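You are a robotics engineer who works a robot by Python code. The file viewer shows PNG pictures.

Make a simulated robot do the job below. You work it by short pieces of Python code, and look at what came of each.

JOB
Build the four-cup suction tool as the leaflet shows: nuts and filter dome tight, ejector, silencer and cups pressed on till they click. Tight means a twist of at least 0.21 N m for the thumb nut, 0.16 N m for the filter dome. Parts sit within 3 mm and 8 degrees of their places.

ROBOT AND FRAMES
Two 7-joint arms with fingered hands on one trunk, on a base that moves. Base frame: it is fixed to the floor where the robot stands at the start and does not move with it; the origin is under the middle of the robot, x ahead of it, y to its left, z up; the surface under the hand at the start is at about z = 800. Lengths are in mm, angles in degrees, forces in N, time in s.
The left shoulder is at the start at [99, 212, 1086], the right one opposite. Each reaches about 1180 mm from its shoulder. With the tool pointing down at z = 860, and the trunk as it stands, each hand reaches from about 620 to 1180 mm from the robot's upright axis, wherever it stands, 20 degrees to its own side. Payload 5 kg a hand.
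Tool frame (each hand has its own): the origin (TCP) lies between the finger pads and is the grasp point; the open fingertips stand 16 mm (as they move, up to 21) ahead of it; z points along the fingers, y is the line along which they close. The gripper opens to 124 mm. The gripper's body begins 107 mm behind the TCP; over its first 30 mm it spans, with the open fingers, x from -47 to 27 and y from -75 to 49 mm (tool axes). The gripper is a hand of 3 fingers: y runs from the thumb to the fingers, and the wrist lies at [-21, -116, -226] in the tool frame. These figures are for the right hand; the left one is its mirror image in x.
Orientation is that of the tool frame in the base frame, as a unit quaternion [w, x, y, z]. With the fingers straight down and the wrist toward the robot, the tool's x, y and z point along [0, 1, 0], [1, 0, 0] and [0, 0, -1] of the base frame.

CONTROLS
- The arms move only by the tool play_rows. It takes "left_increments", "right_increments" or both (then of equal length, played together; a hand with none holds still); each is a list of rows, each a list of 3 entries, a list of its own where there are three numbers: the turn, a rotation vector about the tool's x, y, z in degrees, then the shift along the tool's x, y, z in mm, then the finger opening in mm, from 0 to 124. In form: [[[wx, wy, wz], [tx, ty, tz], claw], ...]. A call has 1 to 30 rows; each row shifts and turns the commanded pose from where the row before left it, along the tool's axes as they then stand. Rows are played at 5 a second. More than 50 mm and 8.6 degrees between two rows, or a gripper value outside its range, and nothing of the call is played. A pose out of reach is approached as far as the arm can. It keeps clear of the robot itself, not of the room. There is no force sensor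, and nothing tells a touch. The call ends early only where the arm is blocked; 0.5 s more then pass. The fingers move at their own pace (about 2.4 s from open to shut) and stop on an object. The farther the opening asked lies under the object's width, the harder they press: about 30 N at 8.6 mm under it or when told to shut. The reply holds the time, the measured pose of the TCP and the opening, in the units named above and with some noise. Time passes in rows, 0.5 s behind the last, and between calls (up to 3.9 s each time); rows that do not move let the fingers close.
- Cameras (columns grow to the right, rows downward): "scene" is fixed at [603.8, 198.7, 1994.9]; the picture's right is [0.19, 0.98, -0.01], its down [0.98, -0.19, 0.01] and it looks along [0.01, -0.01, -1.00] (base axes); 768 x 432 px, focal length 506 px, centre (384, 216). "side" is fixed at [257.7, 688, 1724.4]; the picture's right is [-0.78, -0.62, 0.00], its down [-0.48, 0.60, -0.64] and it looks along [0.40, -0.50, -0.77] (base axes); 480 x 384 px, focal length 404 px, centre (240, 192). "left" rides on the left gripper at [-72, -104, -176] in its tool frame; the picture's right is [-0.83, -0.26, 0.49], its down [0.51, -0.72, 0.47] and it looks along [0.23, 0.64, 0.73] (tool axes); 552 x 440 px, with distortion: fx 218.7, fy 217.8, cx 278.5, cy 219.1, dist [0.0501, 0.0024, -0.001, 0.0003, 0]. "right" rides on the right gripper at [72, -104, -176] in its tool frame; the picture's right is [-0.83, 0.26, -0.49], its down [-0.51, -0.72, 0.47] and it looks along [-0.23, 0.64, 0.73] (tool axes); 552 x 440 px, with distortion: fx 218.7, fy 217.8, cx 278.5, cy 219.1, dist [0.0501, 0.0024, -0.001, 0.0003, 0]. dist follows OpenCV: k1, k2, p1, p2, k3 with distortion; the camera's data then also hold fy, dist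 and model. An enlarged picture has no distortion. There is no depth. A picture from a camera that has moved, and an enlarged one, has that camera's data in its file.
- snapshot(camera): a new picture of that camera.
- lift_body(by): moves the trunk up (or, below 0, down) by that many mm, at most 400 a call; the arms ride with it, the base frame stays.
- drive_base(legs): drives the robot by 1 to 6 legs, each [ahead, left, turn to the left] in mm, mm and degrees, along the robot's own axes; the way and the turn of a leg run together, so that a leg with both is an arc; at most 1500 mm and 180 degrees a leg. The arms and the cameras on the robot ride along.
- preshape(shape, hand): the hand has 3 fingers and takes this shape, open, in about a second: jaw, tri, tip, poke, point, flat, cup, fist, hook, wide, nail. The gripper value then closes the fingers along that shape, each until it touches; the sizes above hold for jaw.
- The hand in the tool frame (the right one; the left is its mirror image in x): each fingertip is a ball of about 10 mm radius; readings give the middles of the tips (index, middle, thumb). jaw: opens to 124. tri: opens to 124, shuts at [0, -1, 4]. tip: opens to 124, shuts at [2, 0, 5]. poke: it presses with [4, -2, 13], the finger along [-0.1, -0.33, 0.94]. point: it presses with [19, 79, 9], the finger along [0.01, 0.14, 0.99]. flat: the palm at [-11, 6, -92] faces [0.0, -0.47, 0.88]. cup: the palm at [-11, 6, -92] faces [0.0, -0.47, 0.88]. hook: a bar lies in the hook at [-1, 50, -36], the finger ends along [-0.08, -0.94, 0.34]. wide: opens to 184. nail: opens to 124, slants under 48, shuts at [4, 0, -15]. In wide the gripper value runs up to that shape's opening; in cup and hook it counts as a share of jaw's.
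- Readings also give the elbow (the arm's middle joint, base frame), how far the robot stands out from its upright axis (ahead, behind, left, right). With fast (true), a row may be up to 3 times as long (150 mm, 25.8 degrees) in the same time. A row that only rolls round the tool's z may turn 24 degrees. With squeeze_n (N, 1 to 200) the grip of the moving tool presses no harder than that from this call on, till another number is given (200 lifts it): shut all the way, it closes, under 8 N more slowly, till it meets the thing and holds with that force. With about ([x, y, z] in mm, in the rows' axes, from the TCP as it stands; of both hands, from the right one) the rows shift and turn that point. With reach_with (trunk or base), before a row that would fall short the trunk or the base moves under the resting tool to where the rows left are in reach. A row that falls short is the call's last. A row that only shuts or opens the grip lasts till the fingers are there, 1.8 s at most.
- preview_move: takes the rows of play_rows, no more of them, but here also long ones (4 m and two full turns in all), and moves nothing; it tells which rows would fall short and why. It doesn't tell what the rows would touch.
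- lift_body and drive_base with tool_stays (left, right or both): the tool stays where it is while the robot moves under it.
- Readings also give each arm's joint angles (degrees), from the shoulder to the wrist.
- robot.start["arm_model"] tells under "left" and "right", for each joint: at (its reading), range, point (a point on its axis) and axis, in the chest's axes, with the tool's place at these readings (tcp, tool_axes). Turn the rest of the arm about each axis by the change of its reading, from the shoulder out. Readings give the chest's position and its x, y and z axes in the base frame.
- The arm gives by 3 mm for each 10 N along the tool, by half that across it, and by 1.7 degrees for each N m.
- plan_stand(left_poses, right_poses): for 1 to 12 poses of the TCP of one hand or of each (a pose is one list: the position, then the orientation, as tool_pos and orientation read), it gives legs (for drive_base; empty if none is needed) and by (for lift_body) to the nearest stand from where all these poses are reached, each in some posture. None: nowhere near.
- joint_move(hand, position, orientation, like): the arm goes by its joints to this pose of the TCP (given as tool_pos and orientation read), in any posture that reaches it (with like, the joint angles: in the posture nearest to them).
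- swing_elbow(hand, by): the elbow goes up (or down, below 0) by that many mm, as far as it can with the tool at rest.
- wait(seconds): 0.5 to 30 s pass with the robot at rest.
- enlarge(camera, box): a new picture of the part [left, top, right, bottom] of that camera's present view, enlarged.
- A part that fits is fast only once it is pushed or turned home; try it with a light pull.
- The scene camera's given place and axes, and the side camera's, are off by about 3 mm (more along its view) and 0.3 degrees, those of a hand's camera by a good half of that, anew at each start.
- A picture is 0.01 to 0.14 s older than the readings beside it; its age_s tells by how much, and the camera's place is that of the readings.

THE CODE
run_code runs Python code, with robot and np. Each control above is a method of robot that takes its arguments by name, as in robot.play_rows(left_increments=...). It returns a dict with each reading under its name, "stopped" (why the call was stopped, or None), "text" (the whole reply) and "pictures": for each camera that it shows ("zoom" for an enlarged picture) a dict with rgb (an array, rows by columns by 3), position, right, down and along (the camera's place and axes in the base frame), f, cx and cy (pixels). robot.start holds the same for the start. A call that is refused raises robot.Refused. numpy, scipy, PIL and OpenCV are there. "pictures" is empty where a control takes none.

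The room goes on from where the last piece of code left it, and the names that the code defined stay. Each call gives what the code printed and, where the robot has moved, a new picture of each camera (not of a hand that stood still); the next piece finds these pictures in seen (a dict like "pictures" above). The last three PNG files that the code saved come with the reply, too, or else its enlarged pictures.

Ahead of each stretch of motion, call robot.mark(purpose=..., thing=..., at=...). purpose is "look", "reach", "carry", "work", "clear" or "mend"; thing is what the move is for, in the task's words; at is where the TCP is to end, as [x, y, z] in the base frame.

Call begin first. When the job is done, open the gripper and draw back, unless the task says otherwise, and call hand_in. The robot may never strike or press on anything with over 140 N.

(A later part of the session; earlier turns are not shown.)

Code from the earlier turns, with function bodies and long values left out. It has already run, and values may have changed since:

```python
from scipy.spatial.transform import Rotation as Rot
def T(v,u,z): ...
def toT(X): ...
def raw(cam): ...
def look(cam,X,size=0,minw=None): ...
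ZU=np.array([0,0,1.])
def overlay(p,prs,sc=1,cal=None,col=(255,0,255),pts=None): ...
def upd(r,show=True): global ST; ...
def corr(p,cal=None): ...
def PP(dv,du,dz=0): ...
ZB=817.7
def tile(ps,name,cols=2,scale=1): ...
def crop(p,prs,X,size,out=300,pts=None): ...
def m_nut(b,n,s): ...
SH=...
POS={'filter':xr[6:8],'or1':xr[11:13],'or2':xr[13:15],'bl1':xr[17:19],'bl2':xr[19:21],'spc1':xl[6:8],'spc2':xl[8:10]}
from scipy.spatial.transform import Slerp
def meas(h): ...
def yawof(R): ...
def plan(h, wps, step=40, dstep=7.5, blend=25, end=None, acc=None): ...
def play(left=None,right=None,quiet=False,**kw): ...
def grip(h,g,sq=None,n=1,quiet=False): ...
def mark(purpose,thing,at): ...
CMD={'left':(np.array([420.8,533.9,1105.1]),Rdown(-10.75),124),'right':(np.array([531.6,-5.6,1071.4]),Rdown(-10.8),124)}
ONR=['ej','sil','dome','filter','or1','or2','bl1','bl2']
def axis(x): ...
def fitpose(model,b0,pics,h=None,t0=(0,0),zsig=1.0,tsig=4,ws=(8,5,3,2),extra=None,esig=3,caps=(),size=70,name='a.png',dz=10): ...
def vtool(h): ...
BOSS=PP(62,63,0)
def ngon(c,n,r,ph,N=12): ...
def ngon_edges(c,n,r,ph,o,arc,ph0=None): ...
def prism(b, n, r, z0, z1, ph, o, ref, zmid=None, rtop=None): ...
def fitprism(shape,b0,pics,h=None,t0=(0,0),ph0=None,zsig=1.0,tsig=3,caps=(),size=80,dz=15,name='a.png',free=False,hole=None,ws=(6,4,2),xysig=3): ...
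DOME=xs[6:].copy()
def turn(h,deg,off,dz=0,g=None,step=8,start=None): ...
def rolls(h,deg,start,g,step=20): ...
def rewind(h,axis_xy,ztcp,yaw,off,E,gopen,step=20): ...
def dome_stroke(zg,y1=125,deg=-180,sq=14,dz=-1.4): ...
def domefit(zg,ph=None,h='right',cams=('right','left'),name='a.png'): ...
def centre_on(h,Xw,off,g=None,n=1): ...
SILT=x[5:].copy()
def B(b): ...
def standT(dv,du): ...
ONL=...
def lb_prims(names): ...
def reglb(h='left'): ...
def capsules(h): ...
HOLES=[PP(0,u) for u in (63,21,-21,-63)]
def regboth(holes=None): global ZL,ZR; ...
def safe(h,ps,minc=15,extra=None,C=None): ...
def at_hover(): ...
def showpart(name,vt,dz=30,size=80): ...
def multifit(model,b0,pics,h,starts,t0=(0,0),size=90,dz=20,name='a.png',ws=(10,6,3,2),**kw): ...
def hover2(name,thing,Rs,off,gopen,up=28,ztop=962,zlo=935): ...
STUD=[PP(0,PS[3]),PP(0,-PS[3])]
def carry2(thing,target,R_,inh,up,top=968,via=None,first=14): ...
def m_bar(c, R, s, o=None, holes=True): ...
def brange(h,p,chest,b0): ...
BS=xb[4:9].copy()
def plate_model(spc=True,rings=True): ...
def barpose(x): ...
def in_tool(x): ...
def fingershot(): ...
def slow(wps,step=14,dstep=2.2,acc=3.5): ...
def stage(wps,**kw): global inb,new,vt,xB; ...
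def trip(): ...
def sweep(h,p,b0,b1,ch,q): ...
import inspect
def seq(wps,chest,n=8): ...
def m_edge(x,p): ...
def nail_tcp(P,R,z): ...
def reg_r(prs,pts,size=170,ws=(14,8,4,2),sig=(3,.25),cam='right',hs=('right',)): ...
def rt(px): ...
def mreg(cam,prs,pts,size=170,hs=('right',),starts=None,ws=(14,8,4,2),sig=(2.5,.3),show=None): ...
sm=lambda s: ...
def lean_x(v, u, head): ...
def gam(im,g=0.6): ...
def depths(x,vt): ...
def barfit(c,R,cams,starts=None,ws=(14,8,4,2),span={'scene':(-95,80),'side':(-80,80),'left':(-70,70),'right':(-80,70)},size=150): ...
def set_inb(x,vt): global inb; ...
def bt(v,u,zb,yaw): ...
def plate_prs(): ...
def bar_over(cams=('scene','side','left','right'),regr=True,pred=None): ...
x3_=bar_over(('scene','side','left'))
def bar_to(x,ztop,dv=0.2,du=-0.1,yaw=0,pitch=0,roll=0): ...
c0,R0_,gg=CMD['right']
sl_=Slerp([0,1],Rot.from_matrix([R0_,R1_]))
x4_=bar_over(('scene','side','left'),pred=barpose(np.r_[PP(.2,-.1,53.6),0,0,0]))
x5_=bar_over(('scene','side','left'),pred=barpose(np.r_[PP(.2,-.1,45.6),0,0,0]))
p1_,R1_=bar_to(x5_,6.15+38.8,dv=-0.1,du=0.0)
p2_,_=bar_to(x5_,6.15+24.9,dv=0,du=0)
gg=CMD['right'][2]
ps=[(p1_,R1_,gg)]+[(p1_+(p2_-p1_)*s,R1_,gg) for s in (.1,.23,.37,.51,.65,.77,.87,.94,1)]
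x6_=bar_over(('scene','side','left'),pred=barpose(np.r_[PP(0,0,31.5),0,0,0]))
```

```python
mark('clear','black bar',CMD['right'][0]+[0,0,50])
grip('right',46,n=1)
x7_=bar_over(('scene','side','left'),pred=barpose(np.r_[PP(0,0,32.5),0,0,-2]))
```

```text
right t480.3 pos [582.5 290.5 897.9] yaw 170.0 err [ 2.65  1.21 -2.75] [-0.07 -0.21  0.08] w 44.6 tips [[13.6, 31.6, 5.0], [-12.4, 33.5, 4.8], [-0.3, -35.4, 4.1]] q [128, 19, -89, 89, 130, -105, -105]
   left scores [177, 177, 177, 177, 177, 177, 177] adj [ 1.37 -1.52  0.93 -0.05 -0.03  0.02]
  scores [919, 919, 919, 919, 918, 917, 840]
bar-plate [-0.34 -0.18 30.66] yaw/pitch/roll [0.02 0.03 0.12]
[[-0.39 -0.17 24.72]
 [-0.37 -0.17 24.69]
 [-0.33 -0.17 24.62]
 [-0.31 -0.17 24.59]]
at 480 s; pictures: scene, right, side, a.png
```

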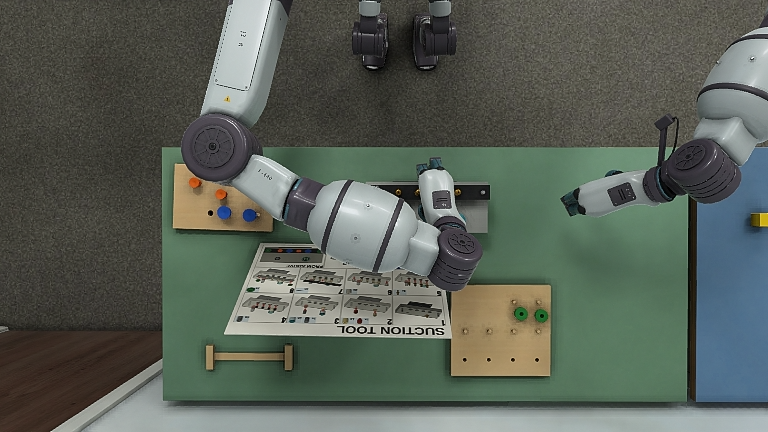

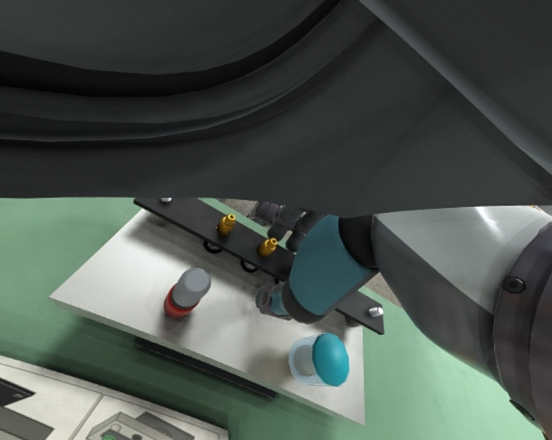

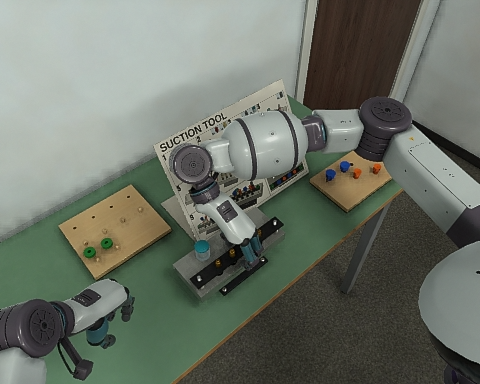

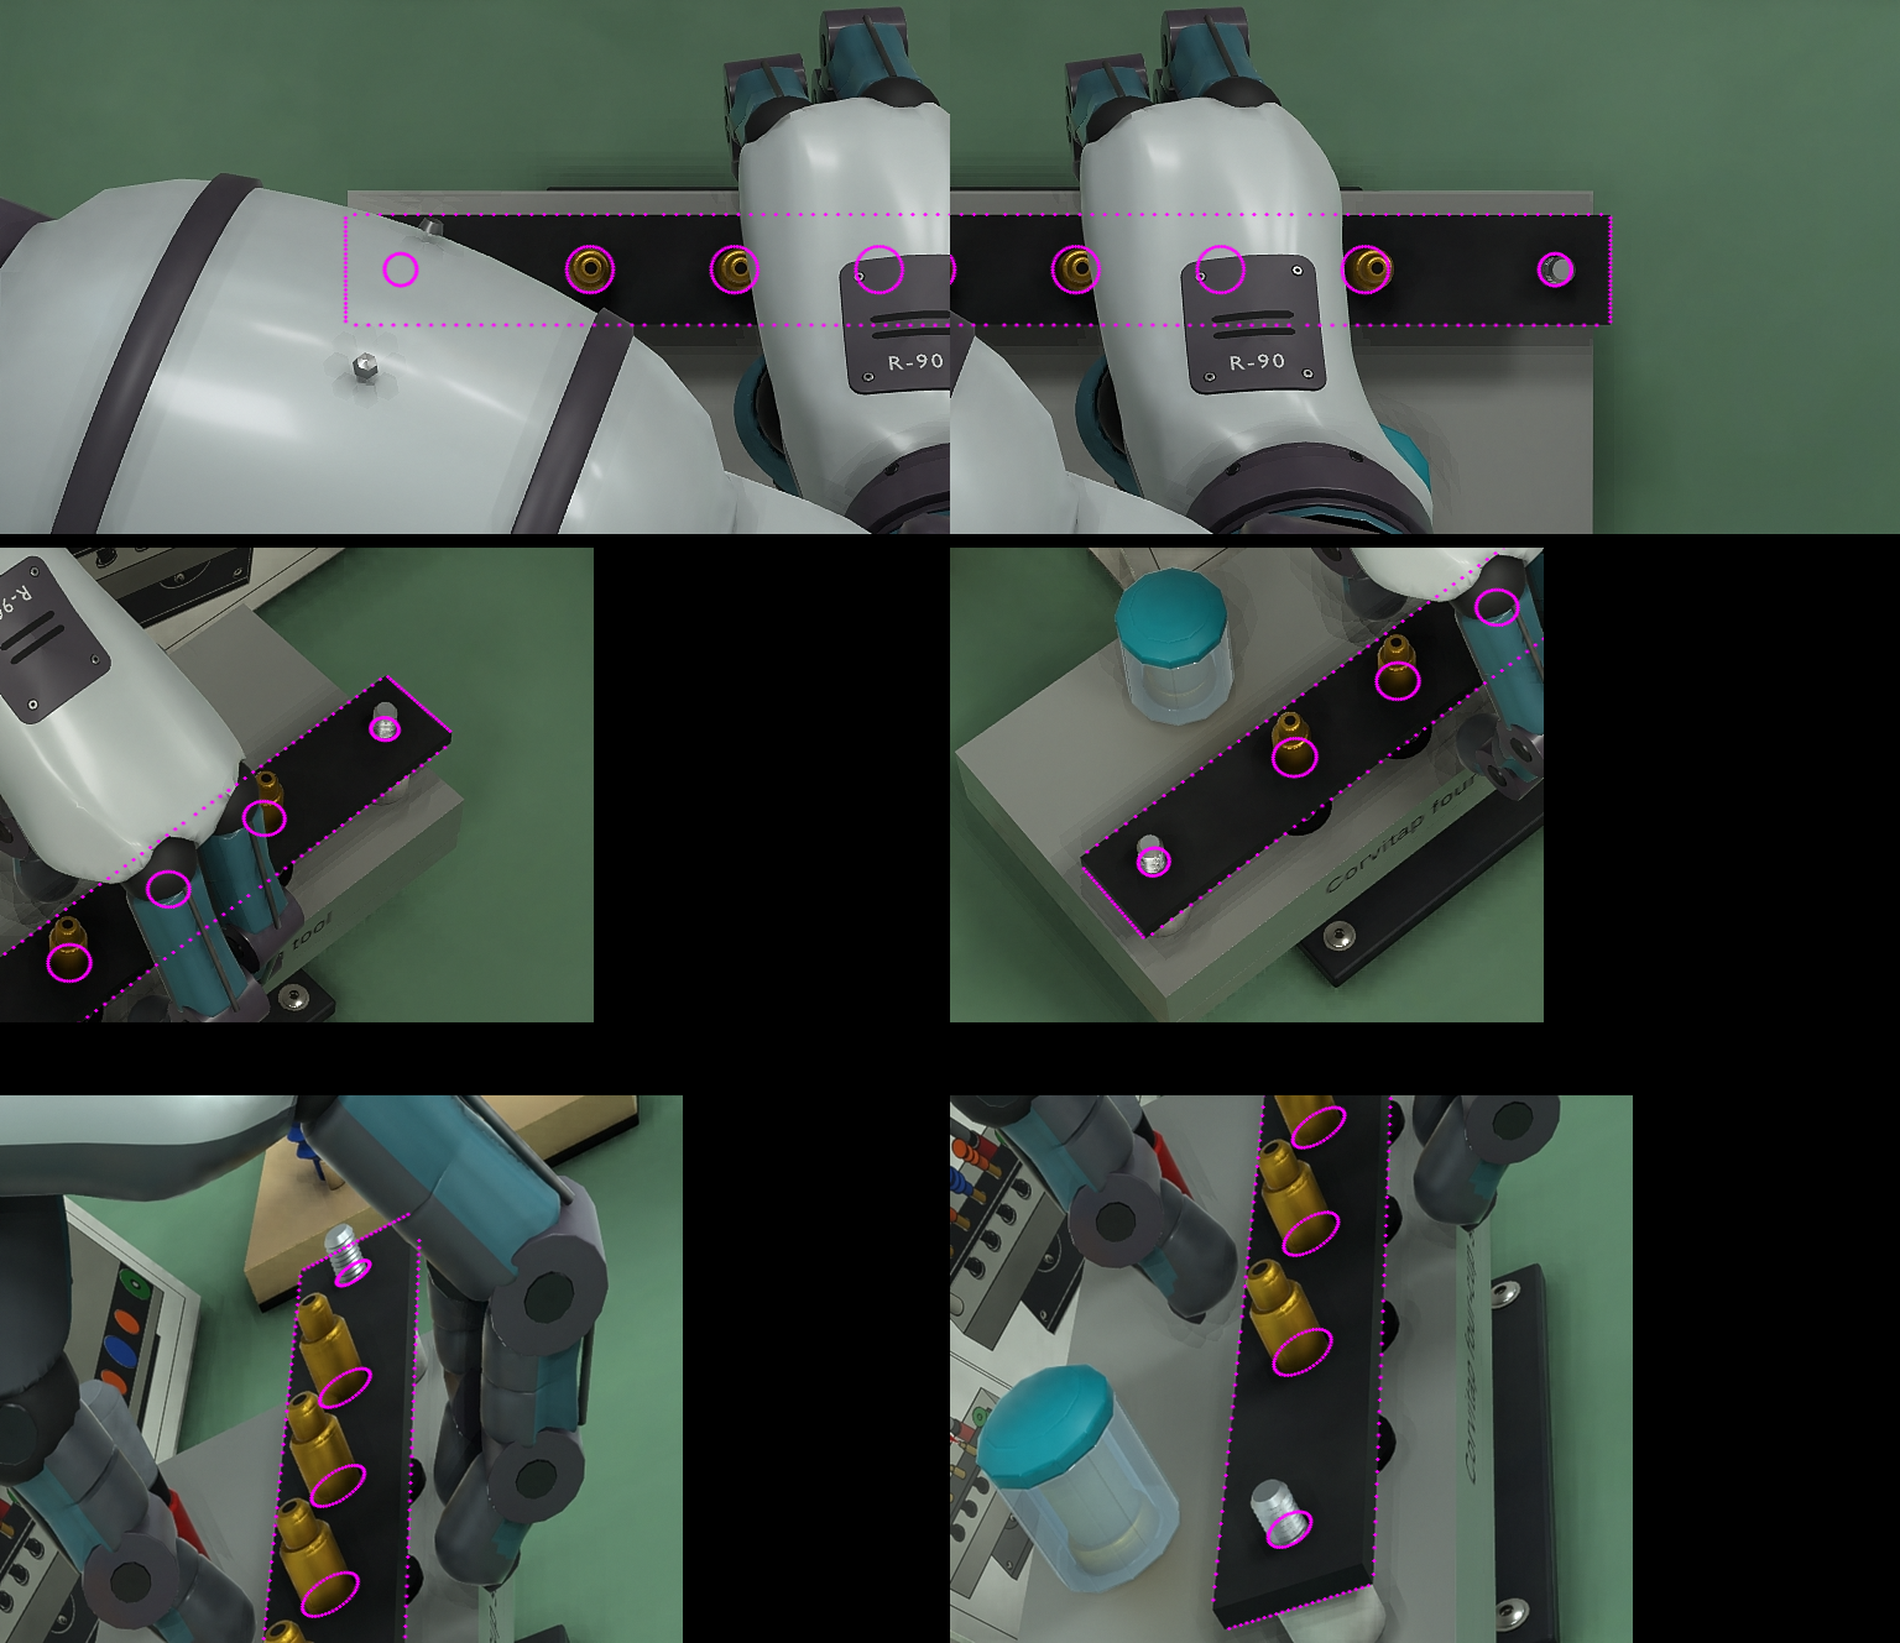

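```python
XBAR=x7_.copy()
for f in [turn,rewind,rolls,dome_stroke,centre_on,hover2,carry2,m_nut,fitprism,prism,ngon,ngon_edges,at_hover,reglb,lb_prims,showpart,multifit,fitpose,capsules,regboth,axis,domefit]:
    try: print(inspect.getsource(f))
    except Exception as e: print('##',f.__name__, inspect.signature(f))
print({k:(toT(v[:3]) if hasattr(v,'__len__') else v) for k,v in POS.items()}); print(SH); print(ONL, ONR, STUD, [toT(s) for s in STUD])
for st in ((60,196),(60,100),(60,0),(60,-30)):
    ch=standT(*st); print(st,[brange('left',p,ch,-60) for p in (PP(0,118,52),PP(0,-118,52),T(791,614,835))])
```

```text
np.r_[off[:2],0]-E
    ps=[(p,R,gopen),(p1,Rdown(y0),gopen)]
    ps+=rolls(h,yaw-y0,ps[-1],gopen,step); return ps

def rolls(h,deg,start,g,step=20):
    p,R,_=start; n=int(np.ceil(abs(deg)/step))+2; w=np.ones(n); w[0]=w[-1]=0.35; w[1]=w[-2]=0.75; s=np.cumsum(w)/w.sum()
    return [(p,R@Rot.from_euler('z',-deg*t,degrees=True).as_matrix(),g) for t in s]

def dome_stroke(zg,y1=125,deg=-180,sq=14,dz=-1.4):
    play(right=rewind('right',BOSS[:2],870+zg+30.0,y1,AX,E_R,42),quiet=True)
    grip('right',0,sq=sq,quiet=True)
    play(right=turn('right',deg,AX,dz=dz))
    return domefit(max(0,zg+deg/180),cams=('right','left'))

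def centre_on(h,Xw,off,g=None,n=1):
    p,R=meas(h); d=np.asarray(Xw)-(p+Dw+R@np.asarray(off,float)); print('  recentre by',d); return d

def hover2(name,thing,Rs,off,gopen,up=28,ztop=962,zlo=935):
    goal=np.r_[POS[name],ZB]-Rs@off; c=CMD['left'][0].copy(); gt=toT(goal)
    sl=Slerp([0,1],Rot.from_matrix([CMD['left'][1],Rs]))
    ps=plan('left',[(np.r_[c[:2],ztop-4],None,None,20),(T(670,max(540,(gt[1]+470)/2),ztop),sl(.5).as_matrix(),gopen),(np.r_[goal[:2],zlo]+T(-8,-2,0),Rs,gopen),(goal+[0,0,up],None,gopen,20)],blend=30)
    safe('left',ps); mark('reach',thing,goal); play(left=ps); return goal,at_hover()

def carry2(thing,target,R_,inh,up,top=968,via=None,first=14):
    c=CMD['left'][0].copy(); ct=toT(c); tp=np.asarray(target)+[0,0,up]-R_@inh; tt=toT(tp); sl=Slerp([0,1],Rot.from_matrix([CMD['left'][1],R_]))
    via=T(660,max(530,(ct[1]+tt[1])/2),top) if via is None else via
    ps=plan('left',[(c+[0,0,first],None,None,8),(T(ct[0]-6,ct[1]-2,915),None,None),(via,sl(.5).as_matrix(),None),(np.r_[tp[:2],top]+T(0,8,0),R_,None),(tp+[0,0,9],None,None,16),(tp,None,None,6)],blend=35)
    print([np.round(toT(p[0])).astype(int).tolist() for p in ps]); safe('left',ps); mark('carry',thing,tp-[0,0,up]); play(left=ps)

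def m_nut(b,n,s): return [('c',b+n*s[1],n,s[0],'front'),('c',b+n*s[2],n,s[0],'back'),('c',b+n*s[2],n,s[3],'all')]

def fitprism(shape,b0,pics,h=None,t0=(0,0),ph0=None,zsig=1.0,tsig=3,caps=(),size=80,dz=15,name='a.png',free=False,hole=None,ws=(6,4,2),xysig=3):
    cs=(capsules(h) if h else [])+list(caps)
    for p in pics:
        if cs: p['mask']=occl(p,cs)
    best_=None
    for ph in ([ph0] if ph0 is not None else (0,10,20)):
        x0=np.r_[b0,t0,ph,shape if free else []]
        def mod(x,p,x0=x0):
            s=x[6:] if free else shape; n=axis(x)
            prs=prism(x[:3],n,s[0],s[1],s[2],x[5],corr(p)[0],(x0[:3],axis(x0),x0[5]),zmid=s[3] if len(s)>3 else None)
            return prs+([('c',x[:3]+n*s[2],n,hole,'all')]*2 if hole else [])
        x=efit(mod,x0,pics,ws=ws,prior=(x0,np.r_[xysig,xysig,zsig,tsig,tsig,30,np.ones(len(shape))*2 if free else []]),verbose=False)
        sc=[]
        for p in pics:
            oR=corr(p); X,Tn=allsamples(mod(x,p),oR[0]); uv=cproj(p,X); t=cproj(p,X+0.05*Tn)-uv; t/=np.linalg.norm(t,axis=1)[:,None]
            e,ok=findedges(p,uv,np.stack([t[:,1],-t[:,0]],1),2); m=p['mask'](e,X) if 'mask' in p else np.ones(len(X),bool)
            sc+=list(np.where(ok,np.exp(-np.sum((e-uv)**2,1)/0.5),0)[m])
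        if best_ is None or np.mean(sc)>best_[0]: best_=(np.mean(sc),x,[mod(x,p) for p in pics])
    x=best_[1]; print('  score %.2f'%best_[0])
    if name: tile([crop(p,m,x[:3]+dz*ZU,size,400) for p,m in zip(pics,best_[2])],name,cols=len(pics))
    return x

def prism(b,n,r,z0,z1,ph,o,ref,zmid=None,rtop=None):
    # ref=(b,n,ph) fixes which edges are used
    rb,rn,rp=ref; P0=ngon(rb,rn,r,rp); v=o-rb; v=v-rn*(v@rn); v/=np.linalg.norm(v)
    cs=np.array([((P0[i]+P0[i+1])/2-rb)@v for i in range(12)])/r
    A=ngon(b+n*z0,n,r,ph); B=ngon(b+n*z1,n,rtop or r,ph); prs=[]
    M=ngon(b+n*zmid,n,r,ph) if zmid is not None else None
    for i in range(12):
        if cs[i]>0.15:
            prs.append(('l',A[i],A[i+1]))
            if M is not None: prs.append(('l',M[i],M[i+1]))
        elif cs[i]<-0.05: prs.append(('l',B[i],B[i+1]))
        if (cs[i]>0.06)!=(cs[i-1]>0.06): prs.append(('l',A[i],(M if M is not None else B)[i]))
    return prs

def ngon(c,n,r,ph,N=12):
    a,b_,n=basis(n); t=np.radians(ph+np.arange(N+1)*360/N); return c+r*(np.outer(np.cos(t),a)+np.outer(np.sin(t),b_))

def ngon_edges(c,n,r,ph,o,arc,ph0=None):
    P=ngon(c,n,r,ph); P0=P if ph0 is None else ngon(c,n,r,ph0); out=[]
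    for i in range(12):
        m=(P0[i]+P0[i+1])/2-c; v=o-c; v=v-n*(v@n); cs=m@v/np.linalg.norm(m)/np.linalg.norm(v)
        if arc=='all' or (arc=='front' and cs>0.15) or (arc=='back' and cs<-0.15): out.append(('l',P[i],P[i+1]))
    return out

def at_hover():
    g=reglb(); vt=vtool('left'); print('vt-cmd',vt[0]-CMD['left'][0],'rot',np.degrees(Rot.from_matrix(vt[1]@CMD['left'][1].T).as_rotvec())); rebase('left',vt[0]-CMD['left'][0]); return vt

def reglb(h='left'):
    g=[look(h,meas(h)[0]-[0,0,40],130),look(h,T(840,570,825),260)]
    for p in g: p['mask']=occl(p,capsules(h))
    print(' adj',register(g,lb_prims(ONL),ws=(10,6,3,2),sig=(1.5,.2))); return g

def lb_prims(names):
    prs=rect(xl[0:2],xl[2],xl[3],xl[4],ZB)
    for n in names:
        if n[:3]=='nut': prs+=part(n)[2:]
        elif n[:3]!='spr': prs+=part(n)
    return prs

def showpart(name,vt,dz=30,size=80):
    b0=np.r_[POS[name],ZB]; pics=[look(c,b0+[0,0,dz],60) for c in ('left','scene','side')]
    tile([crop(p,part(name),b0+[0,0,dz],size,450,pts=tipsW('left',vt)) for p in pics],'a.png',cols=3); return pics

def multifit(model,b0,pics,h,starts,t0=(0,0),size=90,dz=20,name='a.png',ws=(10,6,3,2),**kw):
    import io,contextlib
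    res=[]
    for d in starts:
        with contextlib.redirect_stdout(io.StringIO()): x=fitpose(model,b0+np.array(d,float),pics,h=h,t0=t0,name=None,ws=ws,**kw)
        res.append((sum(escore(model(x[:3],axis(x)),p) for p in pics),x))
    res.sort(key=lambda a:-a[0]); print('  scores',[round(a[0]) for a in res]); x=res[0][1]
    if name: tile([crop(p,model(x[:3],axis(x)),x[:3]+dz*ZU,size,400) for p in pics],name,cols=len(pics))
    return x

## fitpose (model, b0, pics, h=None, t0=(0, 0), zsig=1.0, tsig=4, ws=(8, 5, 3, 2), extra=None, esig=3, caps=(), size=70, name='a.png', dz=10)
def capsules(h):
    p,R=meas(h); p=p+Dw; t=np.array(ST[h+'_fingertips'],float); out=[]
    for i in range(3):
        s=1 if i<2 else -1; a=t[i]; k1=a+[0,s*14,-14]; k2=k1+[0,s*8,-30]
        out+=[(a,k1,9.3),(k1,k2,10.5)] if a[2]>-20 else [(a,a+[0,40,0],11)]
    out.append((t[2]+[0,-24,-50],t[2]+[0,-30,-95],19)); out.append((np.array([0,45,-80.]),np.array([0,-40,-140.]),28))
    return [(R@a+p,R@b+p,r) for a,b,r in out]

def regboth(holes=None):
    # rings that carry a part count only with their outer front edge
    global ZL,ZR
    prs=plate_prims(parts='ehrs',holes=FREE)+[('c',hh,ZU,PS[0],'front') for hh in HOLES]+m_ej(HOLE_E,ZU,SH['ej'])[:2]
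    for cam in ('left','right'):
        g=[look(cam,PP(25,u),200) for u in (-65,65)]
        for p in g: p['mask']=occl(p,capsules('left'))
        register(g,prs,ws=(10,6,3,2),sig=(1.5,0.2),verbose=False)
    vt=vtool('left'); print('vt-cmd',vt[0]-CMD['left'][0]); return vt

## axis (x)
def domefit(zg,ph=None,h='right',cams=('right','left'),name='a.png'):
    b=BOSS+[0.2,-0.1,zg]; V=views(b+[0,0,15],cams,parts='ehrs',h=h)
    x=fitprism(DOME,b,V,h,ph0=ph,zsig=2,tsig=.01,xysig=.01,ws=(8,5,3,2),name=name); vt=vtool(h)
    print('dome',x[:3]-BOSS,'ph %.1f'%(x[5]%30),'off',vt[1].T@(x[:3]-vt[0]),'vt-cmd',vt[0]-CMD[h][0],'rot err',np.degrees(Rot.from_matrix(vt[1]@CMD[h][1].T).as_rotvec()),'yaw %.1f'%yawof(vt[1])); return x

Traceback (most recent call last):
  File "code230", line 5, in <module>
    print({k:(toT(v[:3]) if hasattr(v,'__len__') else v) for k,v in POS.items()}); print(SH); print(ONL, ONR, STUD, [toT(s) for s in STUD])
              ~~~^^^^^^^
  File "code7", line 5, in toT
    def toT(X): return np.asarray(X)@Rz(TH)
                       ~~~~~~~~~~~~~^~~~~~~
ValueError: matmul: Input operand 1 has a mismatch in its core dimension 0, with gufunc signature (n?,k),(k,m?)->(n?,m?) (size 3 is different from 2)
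at 480 s; pictures: none, as the robot has not moved
```

```python
print({k:toT(np.r_[v[:2],0])[:2].round(1).tolist() for k,v in POS.items() if k[:3] in('nut','peg','or1','or2','bl1','bl2')}); print(SH); print(ONL, ONR, [toT(s) for s in STUD],[toT(s) for s in HOLES])
for st in ((60,196),(60,100),(60,0),(60,-30)):
    ch=standT(*st); print(st,[brange('left',p,ch,-60) for p in (PP(0,118,52),PP(0,-118,52),T(791,614,835),T(795,660,835))])
```

```text
{'or1': [490.4, -134.2], 'or2': [516.8, -73.8], 'bl1': [558.5, -66.3], 'bl2': [564.9, -8.5], 'nut1': [795.4, 660.2], 'nut2': [791.0, 613.5], 'peg1': [764.8, 597.9], 'peg2': [764.8, 653.8], 'peg3': [832.5, 485.9], 'peg4': [832.5, 541.8], 'peg5': [832.6, 597.9], 'peg6': [832.6, 653.7]}
{'ej': array([11.15, 23.29,  4.9 , 29.94,  4.94]), 'sil': array([ 9.95, 29.  ,  8.08, 32.45,  8.51]), 'dome': array([17.4 , 35.52, 39.19, 17.51]), 'spr': array([ 6.64, 18.77]), 'stem': array([ 3.86, 20.26,  8.89, 23.86,  5.89, 44.  ,  3.81, 53.4 ,  1.58]), 'nut': array([14.51,  2.3 , 15.18,  4.44]), 'peg': array([ 3.68, 10.93,  3.23]), 'filter': [9.5, 24.1, 4.46], 'spc': [9.95, 24.8, 4.45]}
['nut1', 'nut2', 'peg1', 'peg2', 'peg3', 'peg4', 'peg5', 'peg6'] ['or1', 'or2', 'bl1', 'bl2'] [array([515.  , 511.01, 870.  ]), array([515.  , 274.89, 870.  ])] [array([515.  , 455.95, 870.  ]), array([515.  , 413.95, 870.  ]), array([515.  , 371.95, 870.  ]), array([515.  , 329.95, 870.  ])]
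(60, 196) [[-220, 90], [-90, -40], [-100, 70], [-100, 80]]
(60, 100) [[-230, 110], [-140, 10], [-110, 100], [-100, 110]]
(60, 0) [[-220, 120], [-190, 60], [-100, 120], [-90, 120]]
(60, -30) [[-210, 130], [-210, 90], [-90, 120], [-80, 120]]
at 480 s; pictures: none, as the robot has not moved
```

```python
def both(pl,pr,**kw):
    n=max(len(pl),len(pr)); pl=pl+[pl[-1]]*(n-len(pl)); pr=pr+[pr[-1]]*(n-len(pr)); return play(left=pl,right=pr,**kw)
vtl=vtool('left'); print('left vt-cmd',vtl[0]-CMD['left'][0],np.degrees(Rot.from_matrix(vtl[1]@CMD['left'][1].T).as_rotvec()),np.degrees(Rot.from_matrix(meas('left')[1]@CMD['left'][1].T).as_rotvec()))
CMD['left']=(vtl[0].copy(),CMD['left'][1],CMD['left'][2])
c0=CMD['right'][0]
pr=plan('right',[(c0+[0,0,30],None,46,10),(c0+[0,0,66],None,46),(T(505,290,968),B(135),40),(T(500,170,955),B(80),40)],step=30,blend=20,end=6)
safe('right',pr); print([np.round(toT(p[0])).astype(int).tolist() for p in pr])
OFFN=np.array([0.4,1.6,16.8]); Rs=B(-57); goal=np.r_[POS['nut2'],ZB]-Rs@OFFN
mark('reach','thumb nut',goal)
upd(robot.preshape(shape='tri',hand='left')); CMD['left']=(CMD['left'][0],CMD['left'][1],124.)
pl=plan('left',[(np.r_[goal[:2],905]+T(-30,8,0),Rs,42),(goal+[0,0,24],Rs,42,14)],step=26,blend=30,end=4)
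pl=[(p,R,42.) for p,R,_ in pl]
safe('left',pl); print([np.round(toT(p[0])).astype(int).tolist() for p in pl])
both(pl,pr)
```

```text
left vt-cmd [-4.21  5.07  0.63] [-0.16 -0.05  0.68] [-0.14  0.21  0.48]
  n 19 clear (np.float64(92.6), 0, 14) | every row is in reach right fingertips at the last pose, as now bent (base frame): [[523.0, 111.0, 948.0], [54
[[516, 392, 910], [516, 392, 920], [516, 392, 929], [516, 392, 946], [515, 384, 965], [514, 369, 967], [512, 353, 967], [510, 337, 967], [508, 321, 968], [507, 305, 968], [505, 289, 967], [504, 273, 966], [504, 257, 964], [503, 242, 963], [502, 226, 961], [502, 210, 959], [501, 194, 958], [500, 179, 956], [500, 170, 955]]
  n 15 clear (np.float64(143.2), 10, 9) | every row is in reach left fingertips at the last pose, as now bent (base frame): [[909.0, 391.0, 853.0], [931
[[535, 702, 937], [558, 694, 933], [581, 686, 930], [605, 677, 927], [628, 669, 924], [651, 661, 920], [674, 653, 917], [697, 645, 914], [721, 636, 910], [744, 628, 907], [760, 623, 899], [769, 620, 890], [777, 618, 879], [784, 616, 868], [790, 615, 858]]
left t486.6 pos [892.1 459.1 857.9] yaw -66.9 err [ 1.94  1.79 -0.6 ] [-0.25  0.07  0.77] w 41.6 tips [[-11.7, 30.2, 5.2], [11.9, 29.6, 4.5], [-0.3, -32.0, 4.1]] q [-40, 134, 66, 76, 127, -48, -41]
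right t486.6 pos [524.7  76.3 953.3] yaw 69.5 err [ 1.83  2.09 -1.7 ] [0.13 0.09 0.19] w 41.6 tips [[12.9, 29.8, 5.4], [-12.2, 30.0, 5.8], [-0.3, -30.9, 3.2]] q [140, 66, -94, 119, 117, -62, -31]
at 487 s; pictures: scene, right, left, side
```

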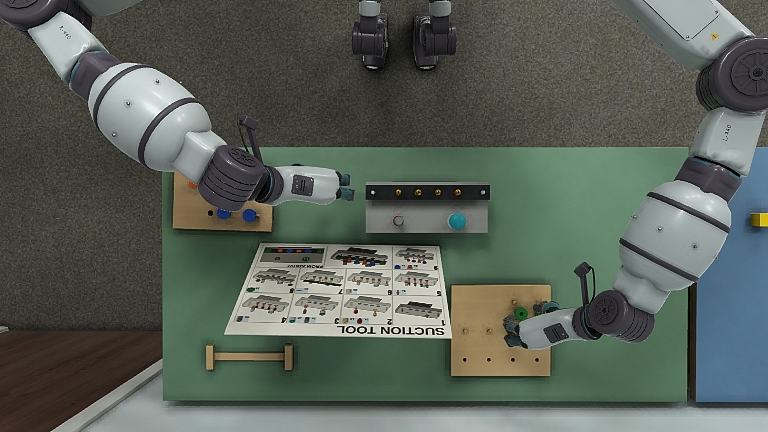

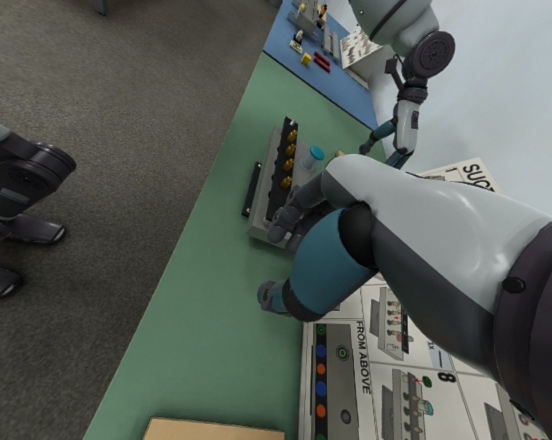

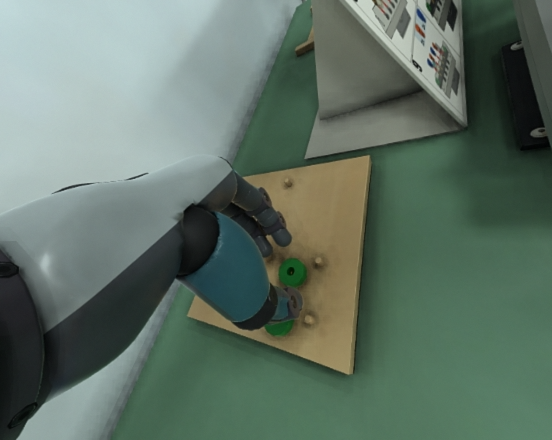

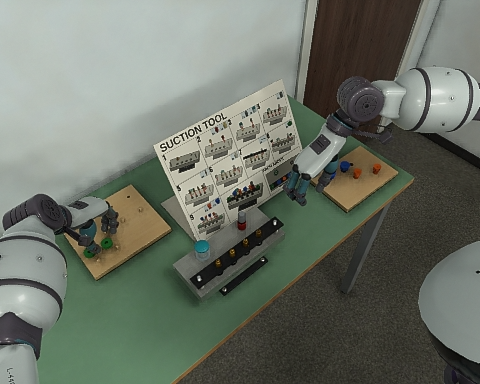

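```python
def vrep(h):
    vt=vtool(h); print(' ',h,'vt-cmd',toT(vt[0]-CMD[h][0]),'rot',np.degrees(Rot.from_matrix(vt[1]@CMD[h][1].T).as_rotvec())); return vt
g=mreg('left',lb_prims(ONL),[meas('left')[0]-[0,0,40],T(790,560,820),T(800,640,820)],size=150,hs=('left',),ws=(16,10,6,3,2))
vt=vrep('left')
b0=np.r_[POS['nut2'],ZB]; pics=[look(c,b0+[0,0,8],50) for c in ('left','side','scene')]
xn=fitprism(np.array([14.8,5.,15.2]),b0,pics,'left',free=True,hole=4.44,zsig=.01,tsig=.01,size=50,dz=8,name=None); print(xn-np.r_[b0,0,0,0,0,0,0])
prs=lambda p:prism(xn[:3],ZU,*xn[6:9],xn[5],corr(p)[0],(xn[:3],ZU,xn[5]))
tile([gam(crop(p,None,b0+[0,0,8],50,500),.7) for p in pics]+[crop(p,prs(p),b0+[0,0,8],50,500) for p in pics],'a.png',cols=3)
print('nut in tool',vt[1].T@(xn[:3]-vt[0]))
```

```text
left scores [466, 466, 466, 466, 466, 466, 466] adj [ 0.63 -1.1   1.24  0.09  0.09  0.05]
  left vt-cmd [1.13 1.87 0.39] rot [-0.24 -0.03  0.82]
  score 0.77
[-0.    0.01  0.   -0.    0.    9.82 14.97  5.12 15.11]
nut in tool [-1.54  2.35 41.2 ]
at 487 s; pictures: a.png
```

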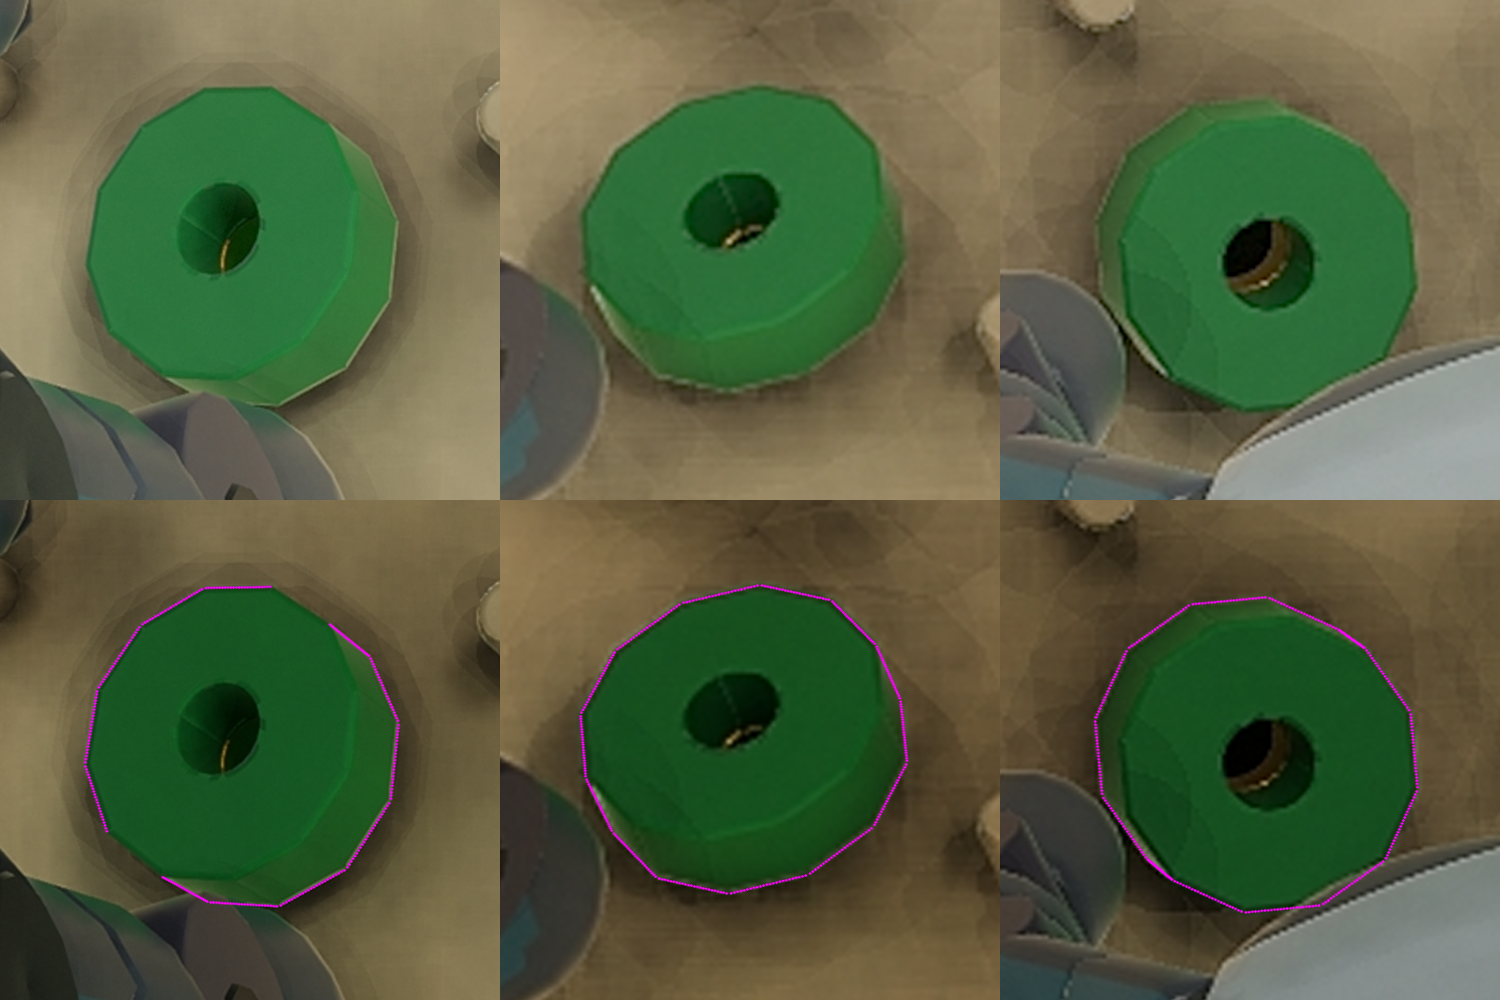

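```python
NUT=np.array([14.97,5.1,15.1])
def pick_nut(b,vt,sq=12):
    c0,R0_,g0=CMD['left']; d=b-(vt[0]+vt[1]@OFFN); print('move',toT(d))
    ps=[(c0+np.r_[d[:2]*a,d[2]*s],R0_,g0) for a,s in ((.7,.12),(1,.35),(1,.6),(1,.8),(1,.93),(1,1))]
    play(left=ps,quiet=True); grip('left',0,sq=sq,n=1)
def nutfit(b,cams,h='left',ph=None,t0=(0,0),tsig=4,zsig=2,xysig=3,name='a.png',ws=(10,6,3,2)):
    pics=[look(c,b+[0,0,10],50) for c in cams]
    return fitprism(NUT,b,pics,h,t0=t0,ph0=ph,hole=4.44,zsig=zsig,tsig=tsig,xysig=xysig,size=56,dz=9,name=name,ws=ws)
pick_nut(b0,vt)
g=mreg('left',lb_prims([n for n in ONL if n!='nut2']),[meas('left')[0]-[0,0,20],T(790,540,820),T(800,640,820)],size=150,hs=('left',),ws=(16,10,6,3,2))
vt=vrep('left'); xn=nutfit(b0,('left','side','scene'),ph=9.8); print(xn-np.r_[b0,0,0,0],'nut in tool',vt[1].T@(xn[:3]-vt[0]),vt[1].T@axis(xn))
```

```text
move [ -1.16  -1.82 -24.4 ]
left t489.0 pos [891.  459.1 834.3] yaw -66.9 err [2.32 3.36 0.2 ] [-0.16  0.2   0.77] w 19.1 tips [[-11.9, 17.5, 6.1], [11.4, 19.9, 5.5], [-0.1, -23.7, 3.7]] q [-41, 134, 65, 76, 127, -47, -41]
   left scores [247, 247, 247, 247, 246, 221, 108] adj [ 0.78 -1.72  1.27  0.14  0.04  0.03]
  left vt-cmd [-0.17  2.66  1.4 ] rot [-0.23  0.    0.74]
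  score 0.54
[-1.55  2.87 -0.23 -0.72 -0.54 13.33] nut in tool [ 0.74 -0.26 18.03] [-0.01 -0.01 -1.  ]
at 489 s; pictures: scene, left, side, a.png
```

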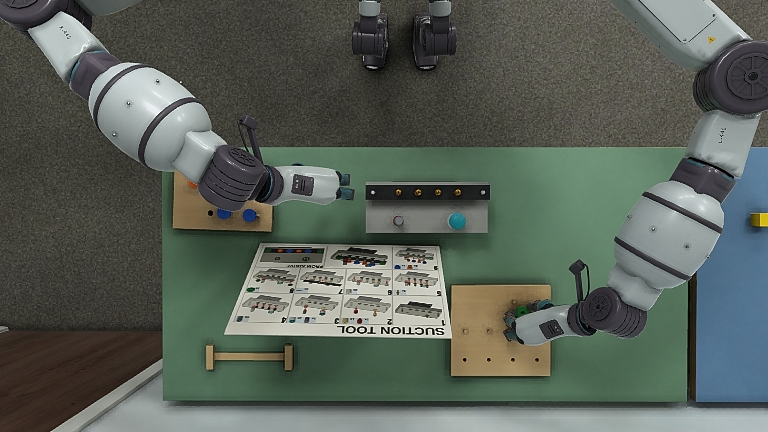

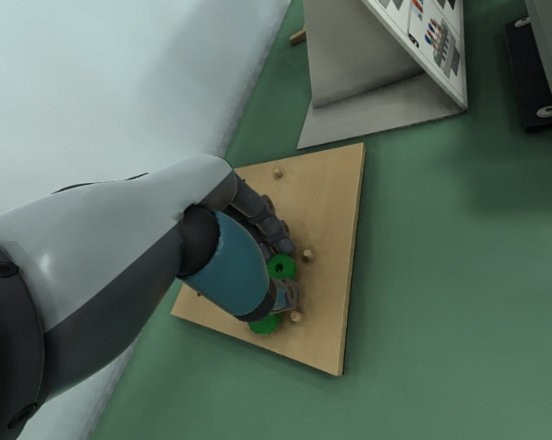

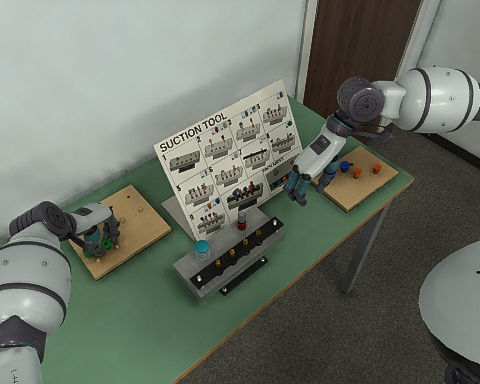

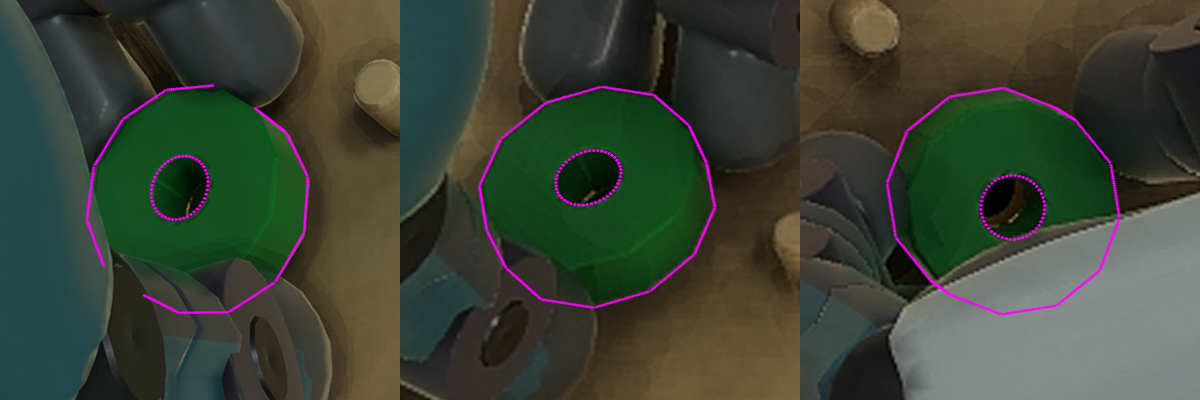

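```python
inh=vt[1].T@(xn[:3]-vt[0]); eo=vt[0]-CMD['left'][0]; dR=vt[1]@CMD['left'][1].T
PH0=xn[5]-yawof(vt[1])
carry2('thumb nut',STUD[0]+[0,0,41.8]-eo*[.7,.7,0],B(80),inh,9,top=962)
def m_plate2():
    # plate outline, seated bar with its pin holes
    return plate_model()
def lreg(cam='left',hs=('left','right'),**kw):
    prs=plate_model()+m_bar(*barpose(XBAR),BS,corr(raw(cam))[0],holes=False)
    return mreg(cam,prs,[PP(25,-65),PP(25,65)],size=200,hs=hs,ws=(16,10,6,3,2),**kw),prs
g,prs=lreg(); vt=vrep('left'); tile([overlay(p,prs) for p in g],'b.png',scale=1.3)
g2,prs2=lreg('right'); 
xn=nutfit(vt[0]+vt[1]@inh,('left','side','scene','right'),ph=PH0+yawof(vt[1])); print(toT(xn[:3]-STUD[0]),xn[3:],'nut in tool',vt[1].T@(xn[:3]-vt[0]))
```

```text
[[789, 613, 842], [788, 613, 850], [787, 612, 872], [778, 609, 908], [769, 605, 918], [758, 601, 925], [745, 595, 930], [732, 590, 935], [719, 585, 939], [706, 580, 944], [693, 574, 949], [680, 569, 954], [666, 564, 958], [652, 559, 960], [638, 554, 962], [622, 550, 962], [607, 545, 962], [592, 540, 962], [577, 536, 962], [561, 531, 962], [546, 526, 962], [531, 522, 962], [519, 518, 961], [516, 512, 952], [516, 509, 945], [516, 509, 939]]
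  n 26 clear (np.float64(122.8), 8, 9) | every row is in reach left fingertips at the last pose, as now bent (base frame): [[622.0, 418.0, 932.0], [600
left t494.7 pos [604.  405.9 939.6] yaw 69.7 err [2.52 1.26 0.77] [-0.07  0.25  0.42] w 19.1 tips [[-13.4, 15.5, 5.0], [13.2, 19.9, 3.8], [0.3, -22.1, 2.6]] q [-21, 147, 63, 120, 97, -105, 158]
   left scores [202, 202, 202, 202, 202, 202, 201] adj [-0.38 -0.85  0.69  0.01 -0.07  0.03]
  left vt-cmd [0.54 0.23 2.32] rot [0.27 0.47 0.58]
   right scores [316, 316, 316, 316, 316, 316, 315] adj [-1.29  0.08 -0.78  0.05 -0.07 -0.04]
  score 0.36
[ 0.1  -1.38 53.05] [ -0.09   1.74 147.74] nut in tool [ 1.18 -0.13 18.12]
at 495 s; pictures: scene, left, side, b.png, a.png
```

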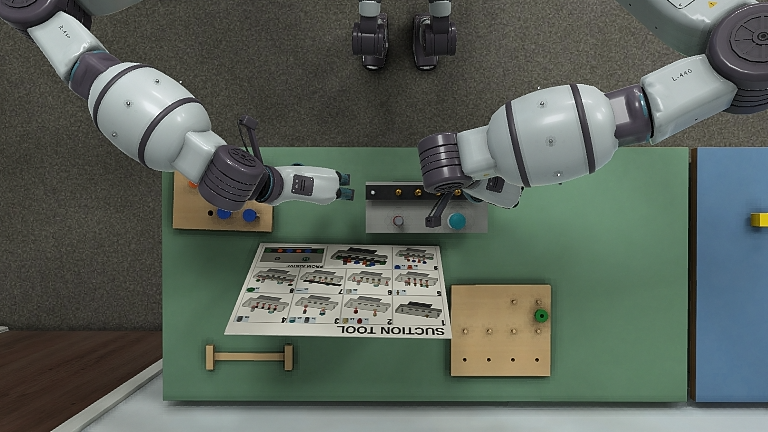

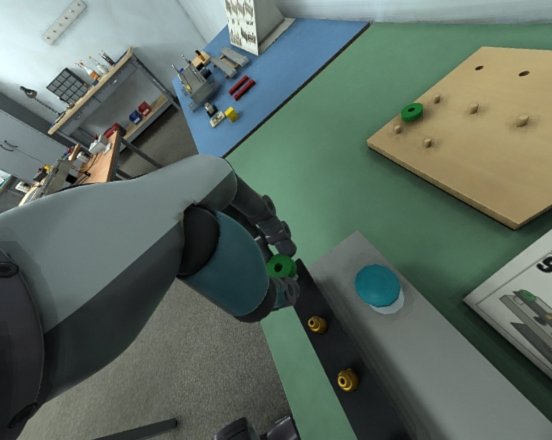

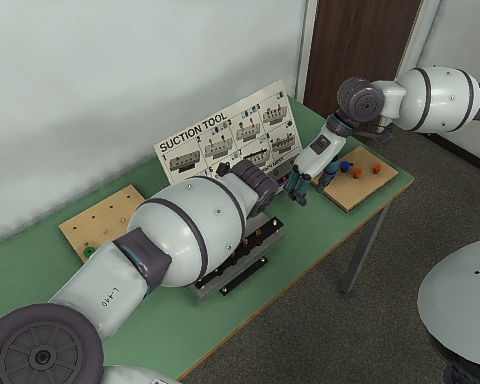

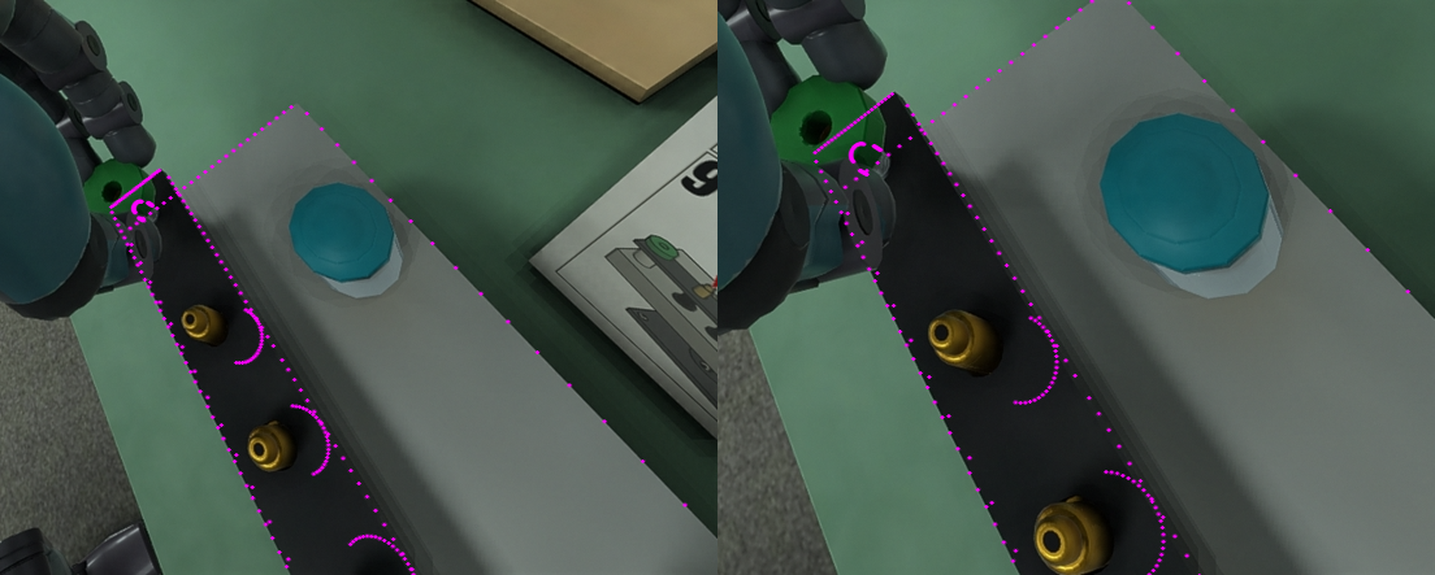

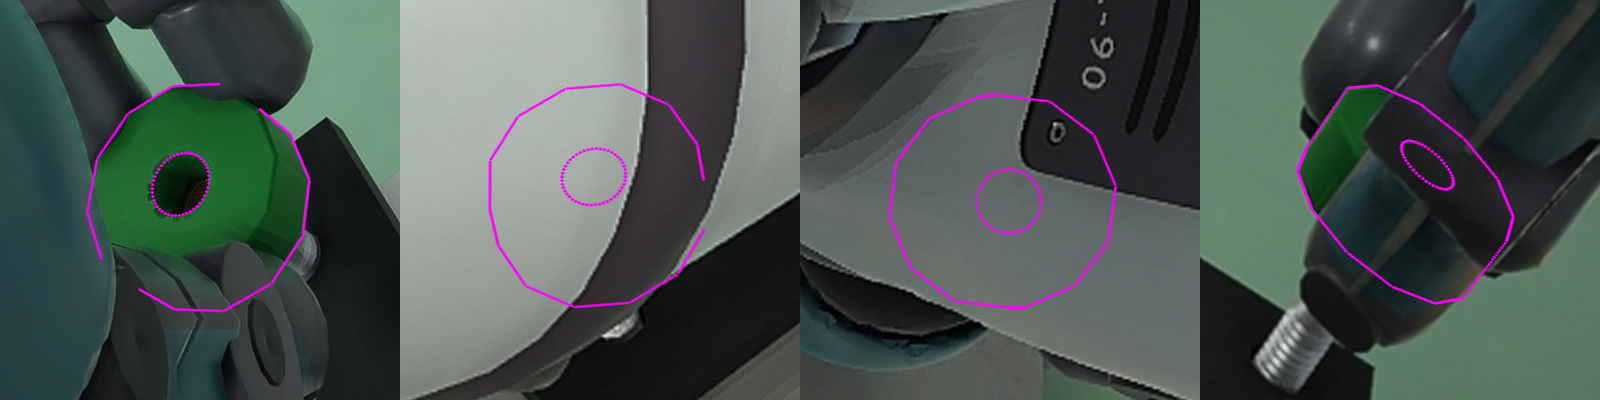

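```python
PM=plate_model(); print([(p[0],toT(p[1]-PP(0,0)).round(1).tolist(), (toT(p[2]-PP(0,0)).round(1).tolist() if p[0]=='l' else p[3:])) for p in PM])
print(toT(BOSS-PP(0,0)),SILT if 'SILT' in globals() else None)
DB=BOSS+[0.2,-0.1,0]
pics=[look(c,DB+[0,0,20],70) for c in ('left','right','scene')]
xd=fitprism(DOME,DB,pics,None,ph0=10.3,zsig=1,tsig=.01,xysig=1,size=70,dz=20); print(xd-np.r_[BOSS,0,0,0])
```

```text
[('l', [-25.0, -135.0, 0.0], [-25.0, 135.0, 0.0]), ('l', [88.0, -135.0, 0.0], [88.0, 135.0, 0.0]), ('l', [-25.0, -135.0, 0.0], [88.0, -135.0, 0.0]), ('l', [-25.0, 135.0, 0.0], [88.0, 135.0, 0.0]), ('c', [62.0, -63.0, 0.0], (np.float64(11.149493341598616), 'front')), ('s', [62.0, -63.0, 1.0], (np.float64(11.149493341598616),)), ('c', [-0.0, 63.0, 0.0], (np.float64(10.899278830317627), 'front')), ('c', [-0.0, 21.0, 0.0], (np.float64(10.899278830317627), 'front')), ('c', [0.0, -21.0, 0.0], (np.float64(10.899278830317627), 'front')), ('c', [0.0, -63.0, 0.0], (np.float64(10.899278830317627), 'front')), ('s', [0.0, 118.1, 33.0], (np.float64(3.9581028790911237),)), ('c', [0.0, 118.1, 41.8], (np.float64(2.878421874596369), 'back')), ('s', [-0.0, -118.1, 33.0], (np.float64(3.9581028790911237),)), ('c', [-0.0, -118.1, 41.8], (np.float64(2.878421874596369), 'back'))]
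[62. 63.  0.] [33.78  6.93]
  score 0.55
[ 0.06 -0.08  0.17  0.   -0.   10.32]
at 495 s; pictures: a.png
```

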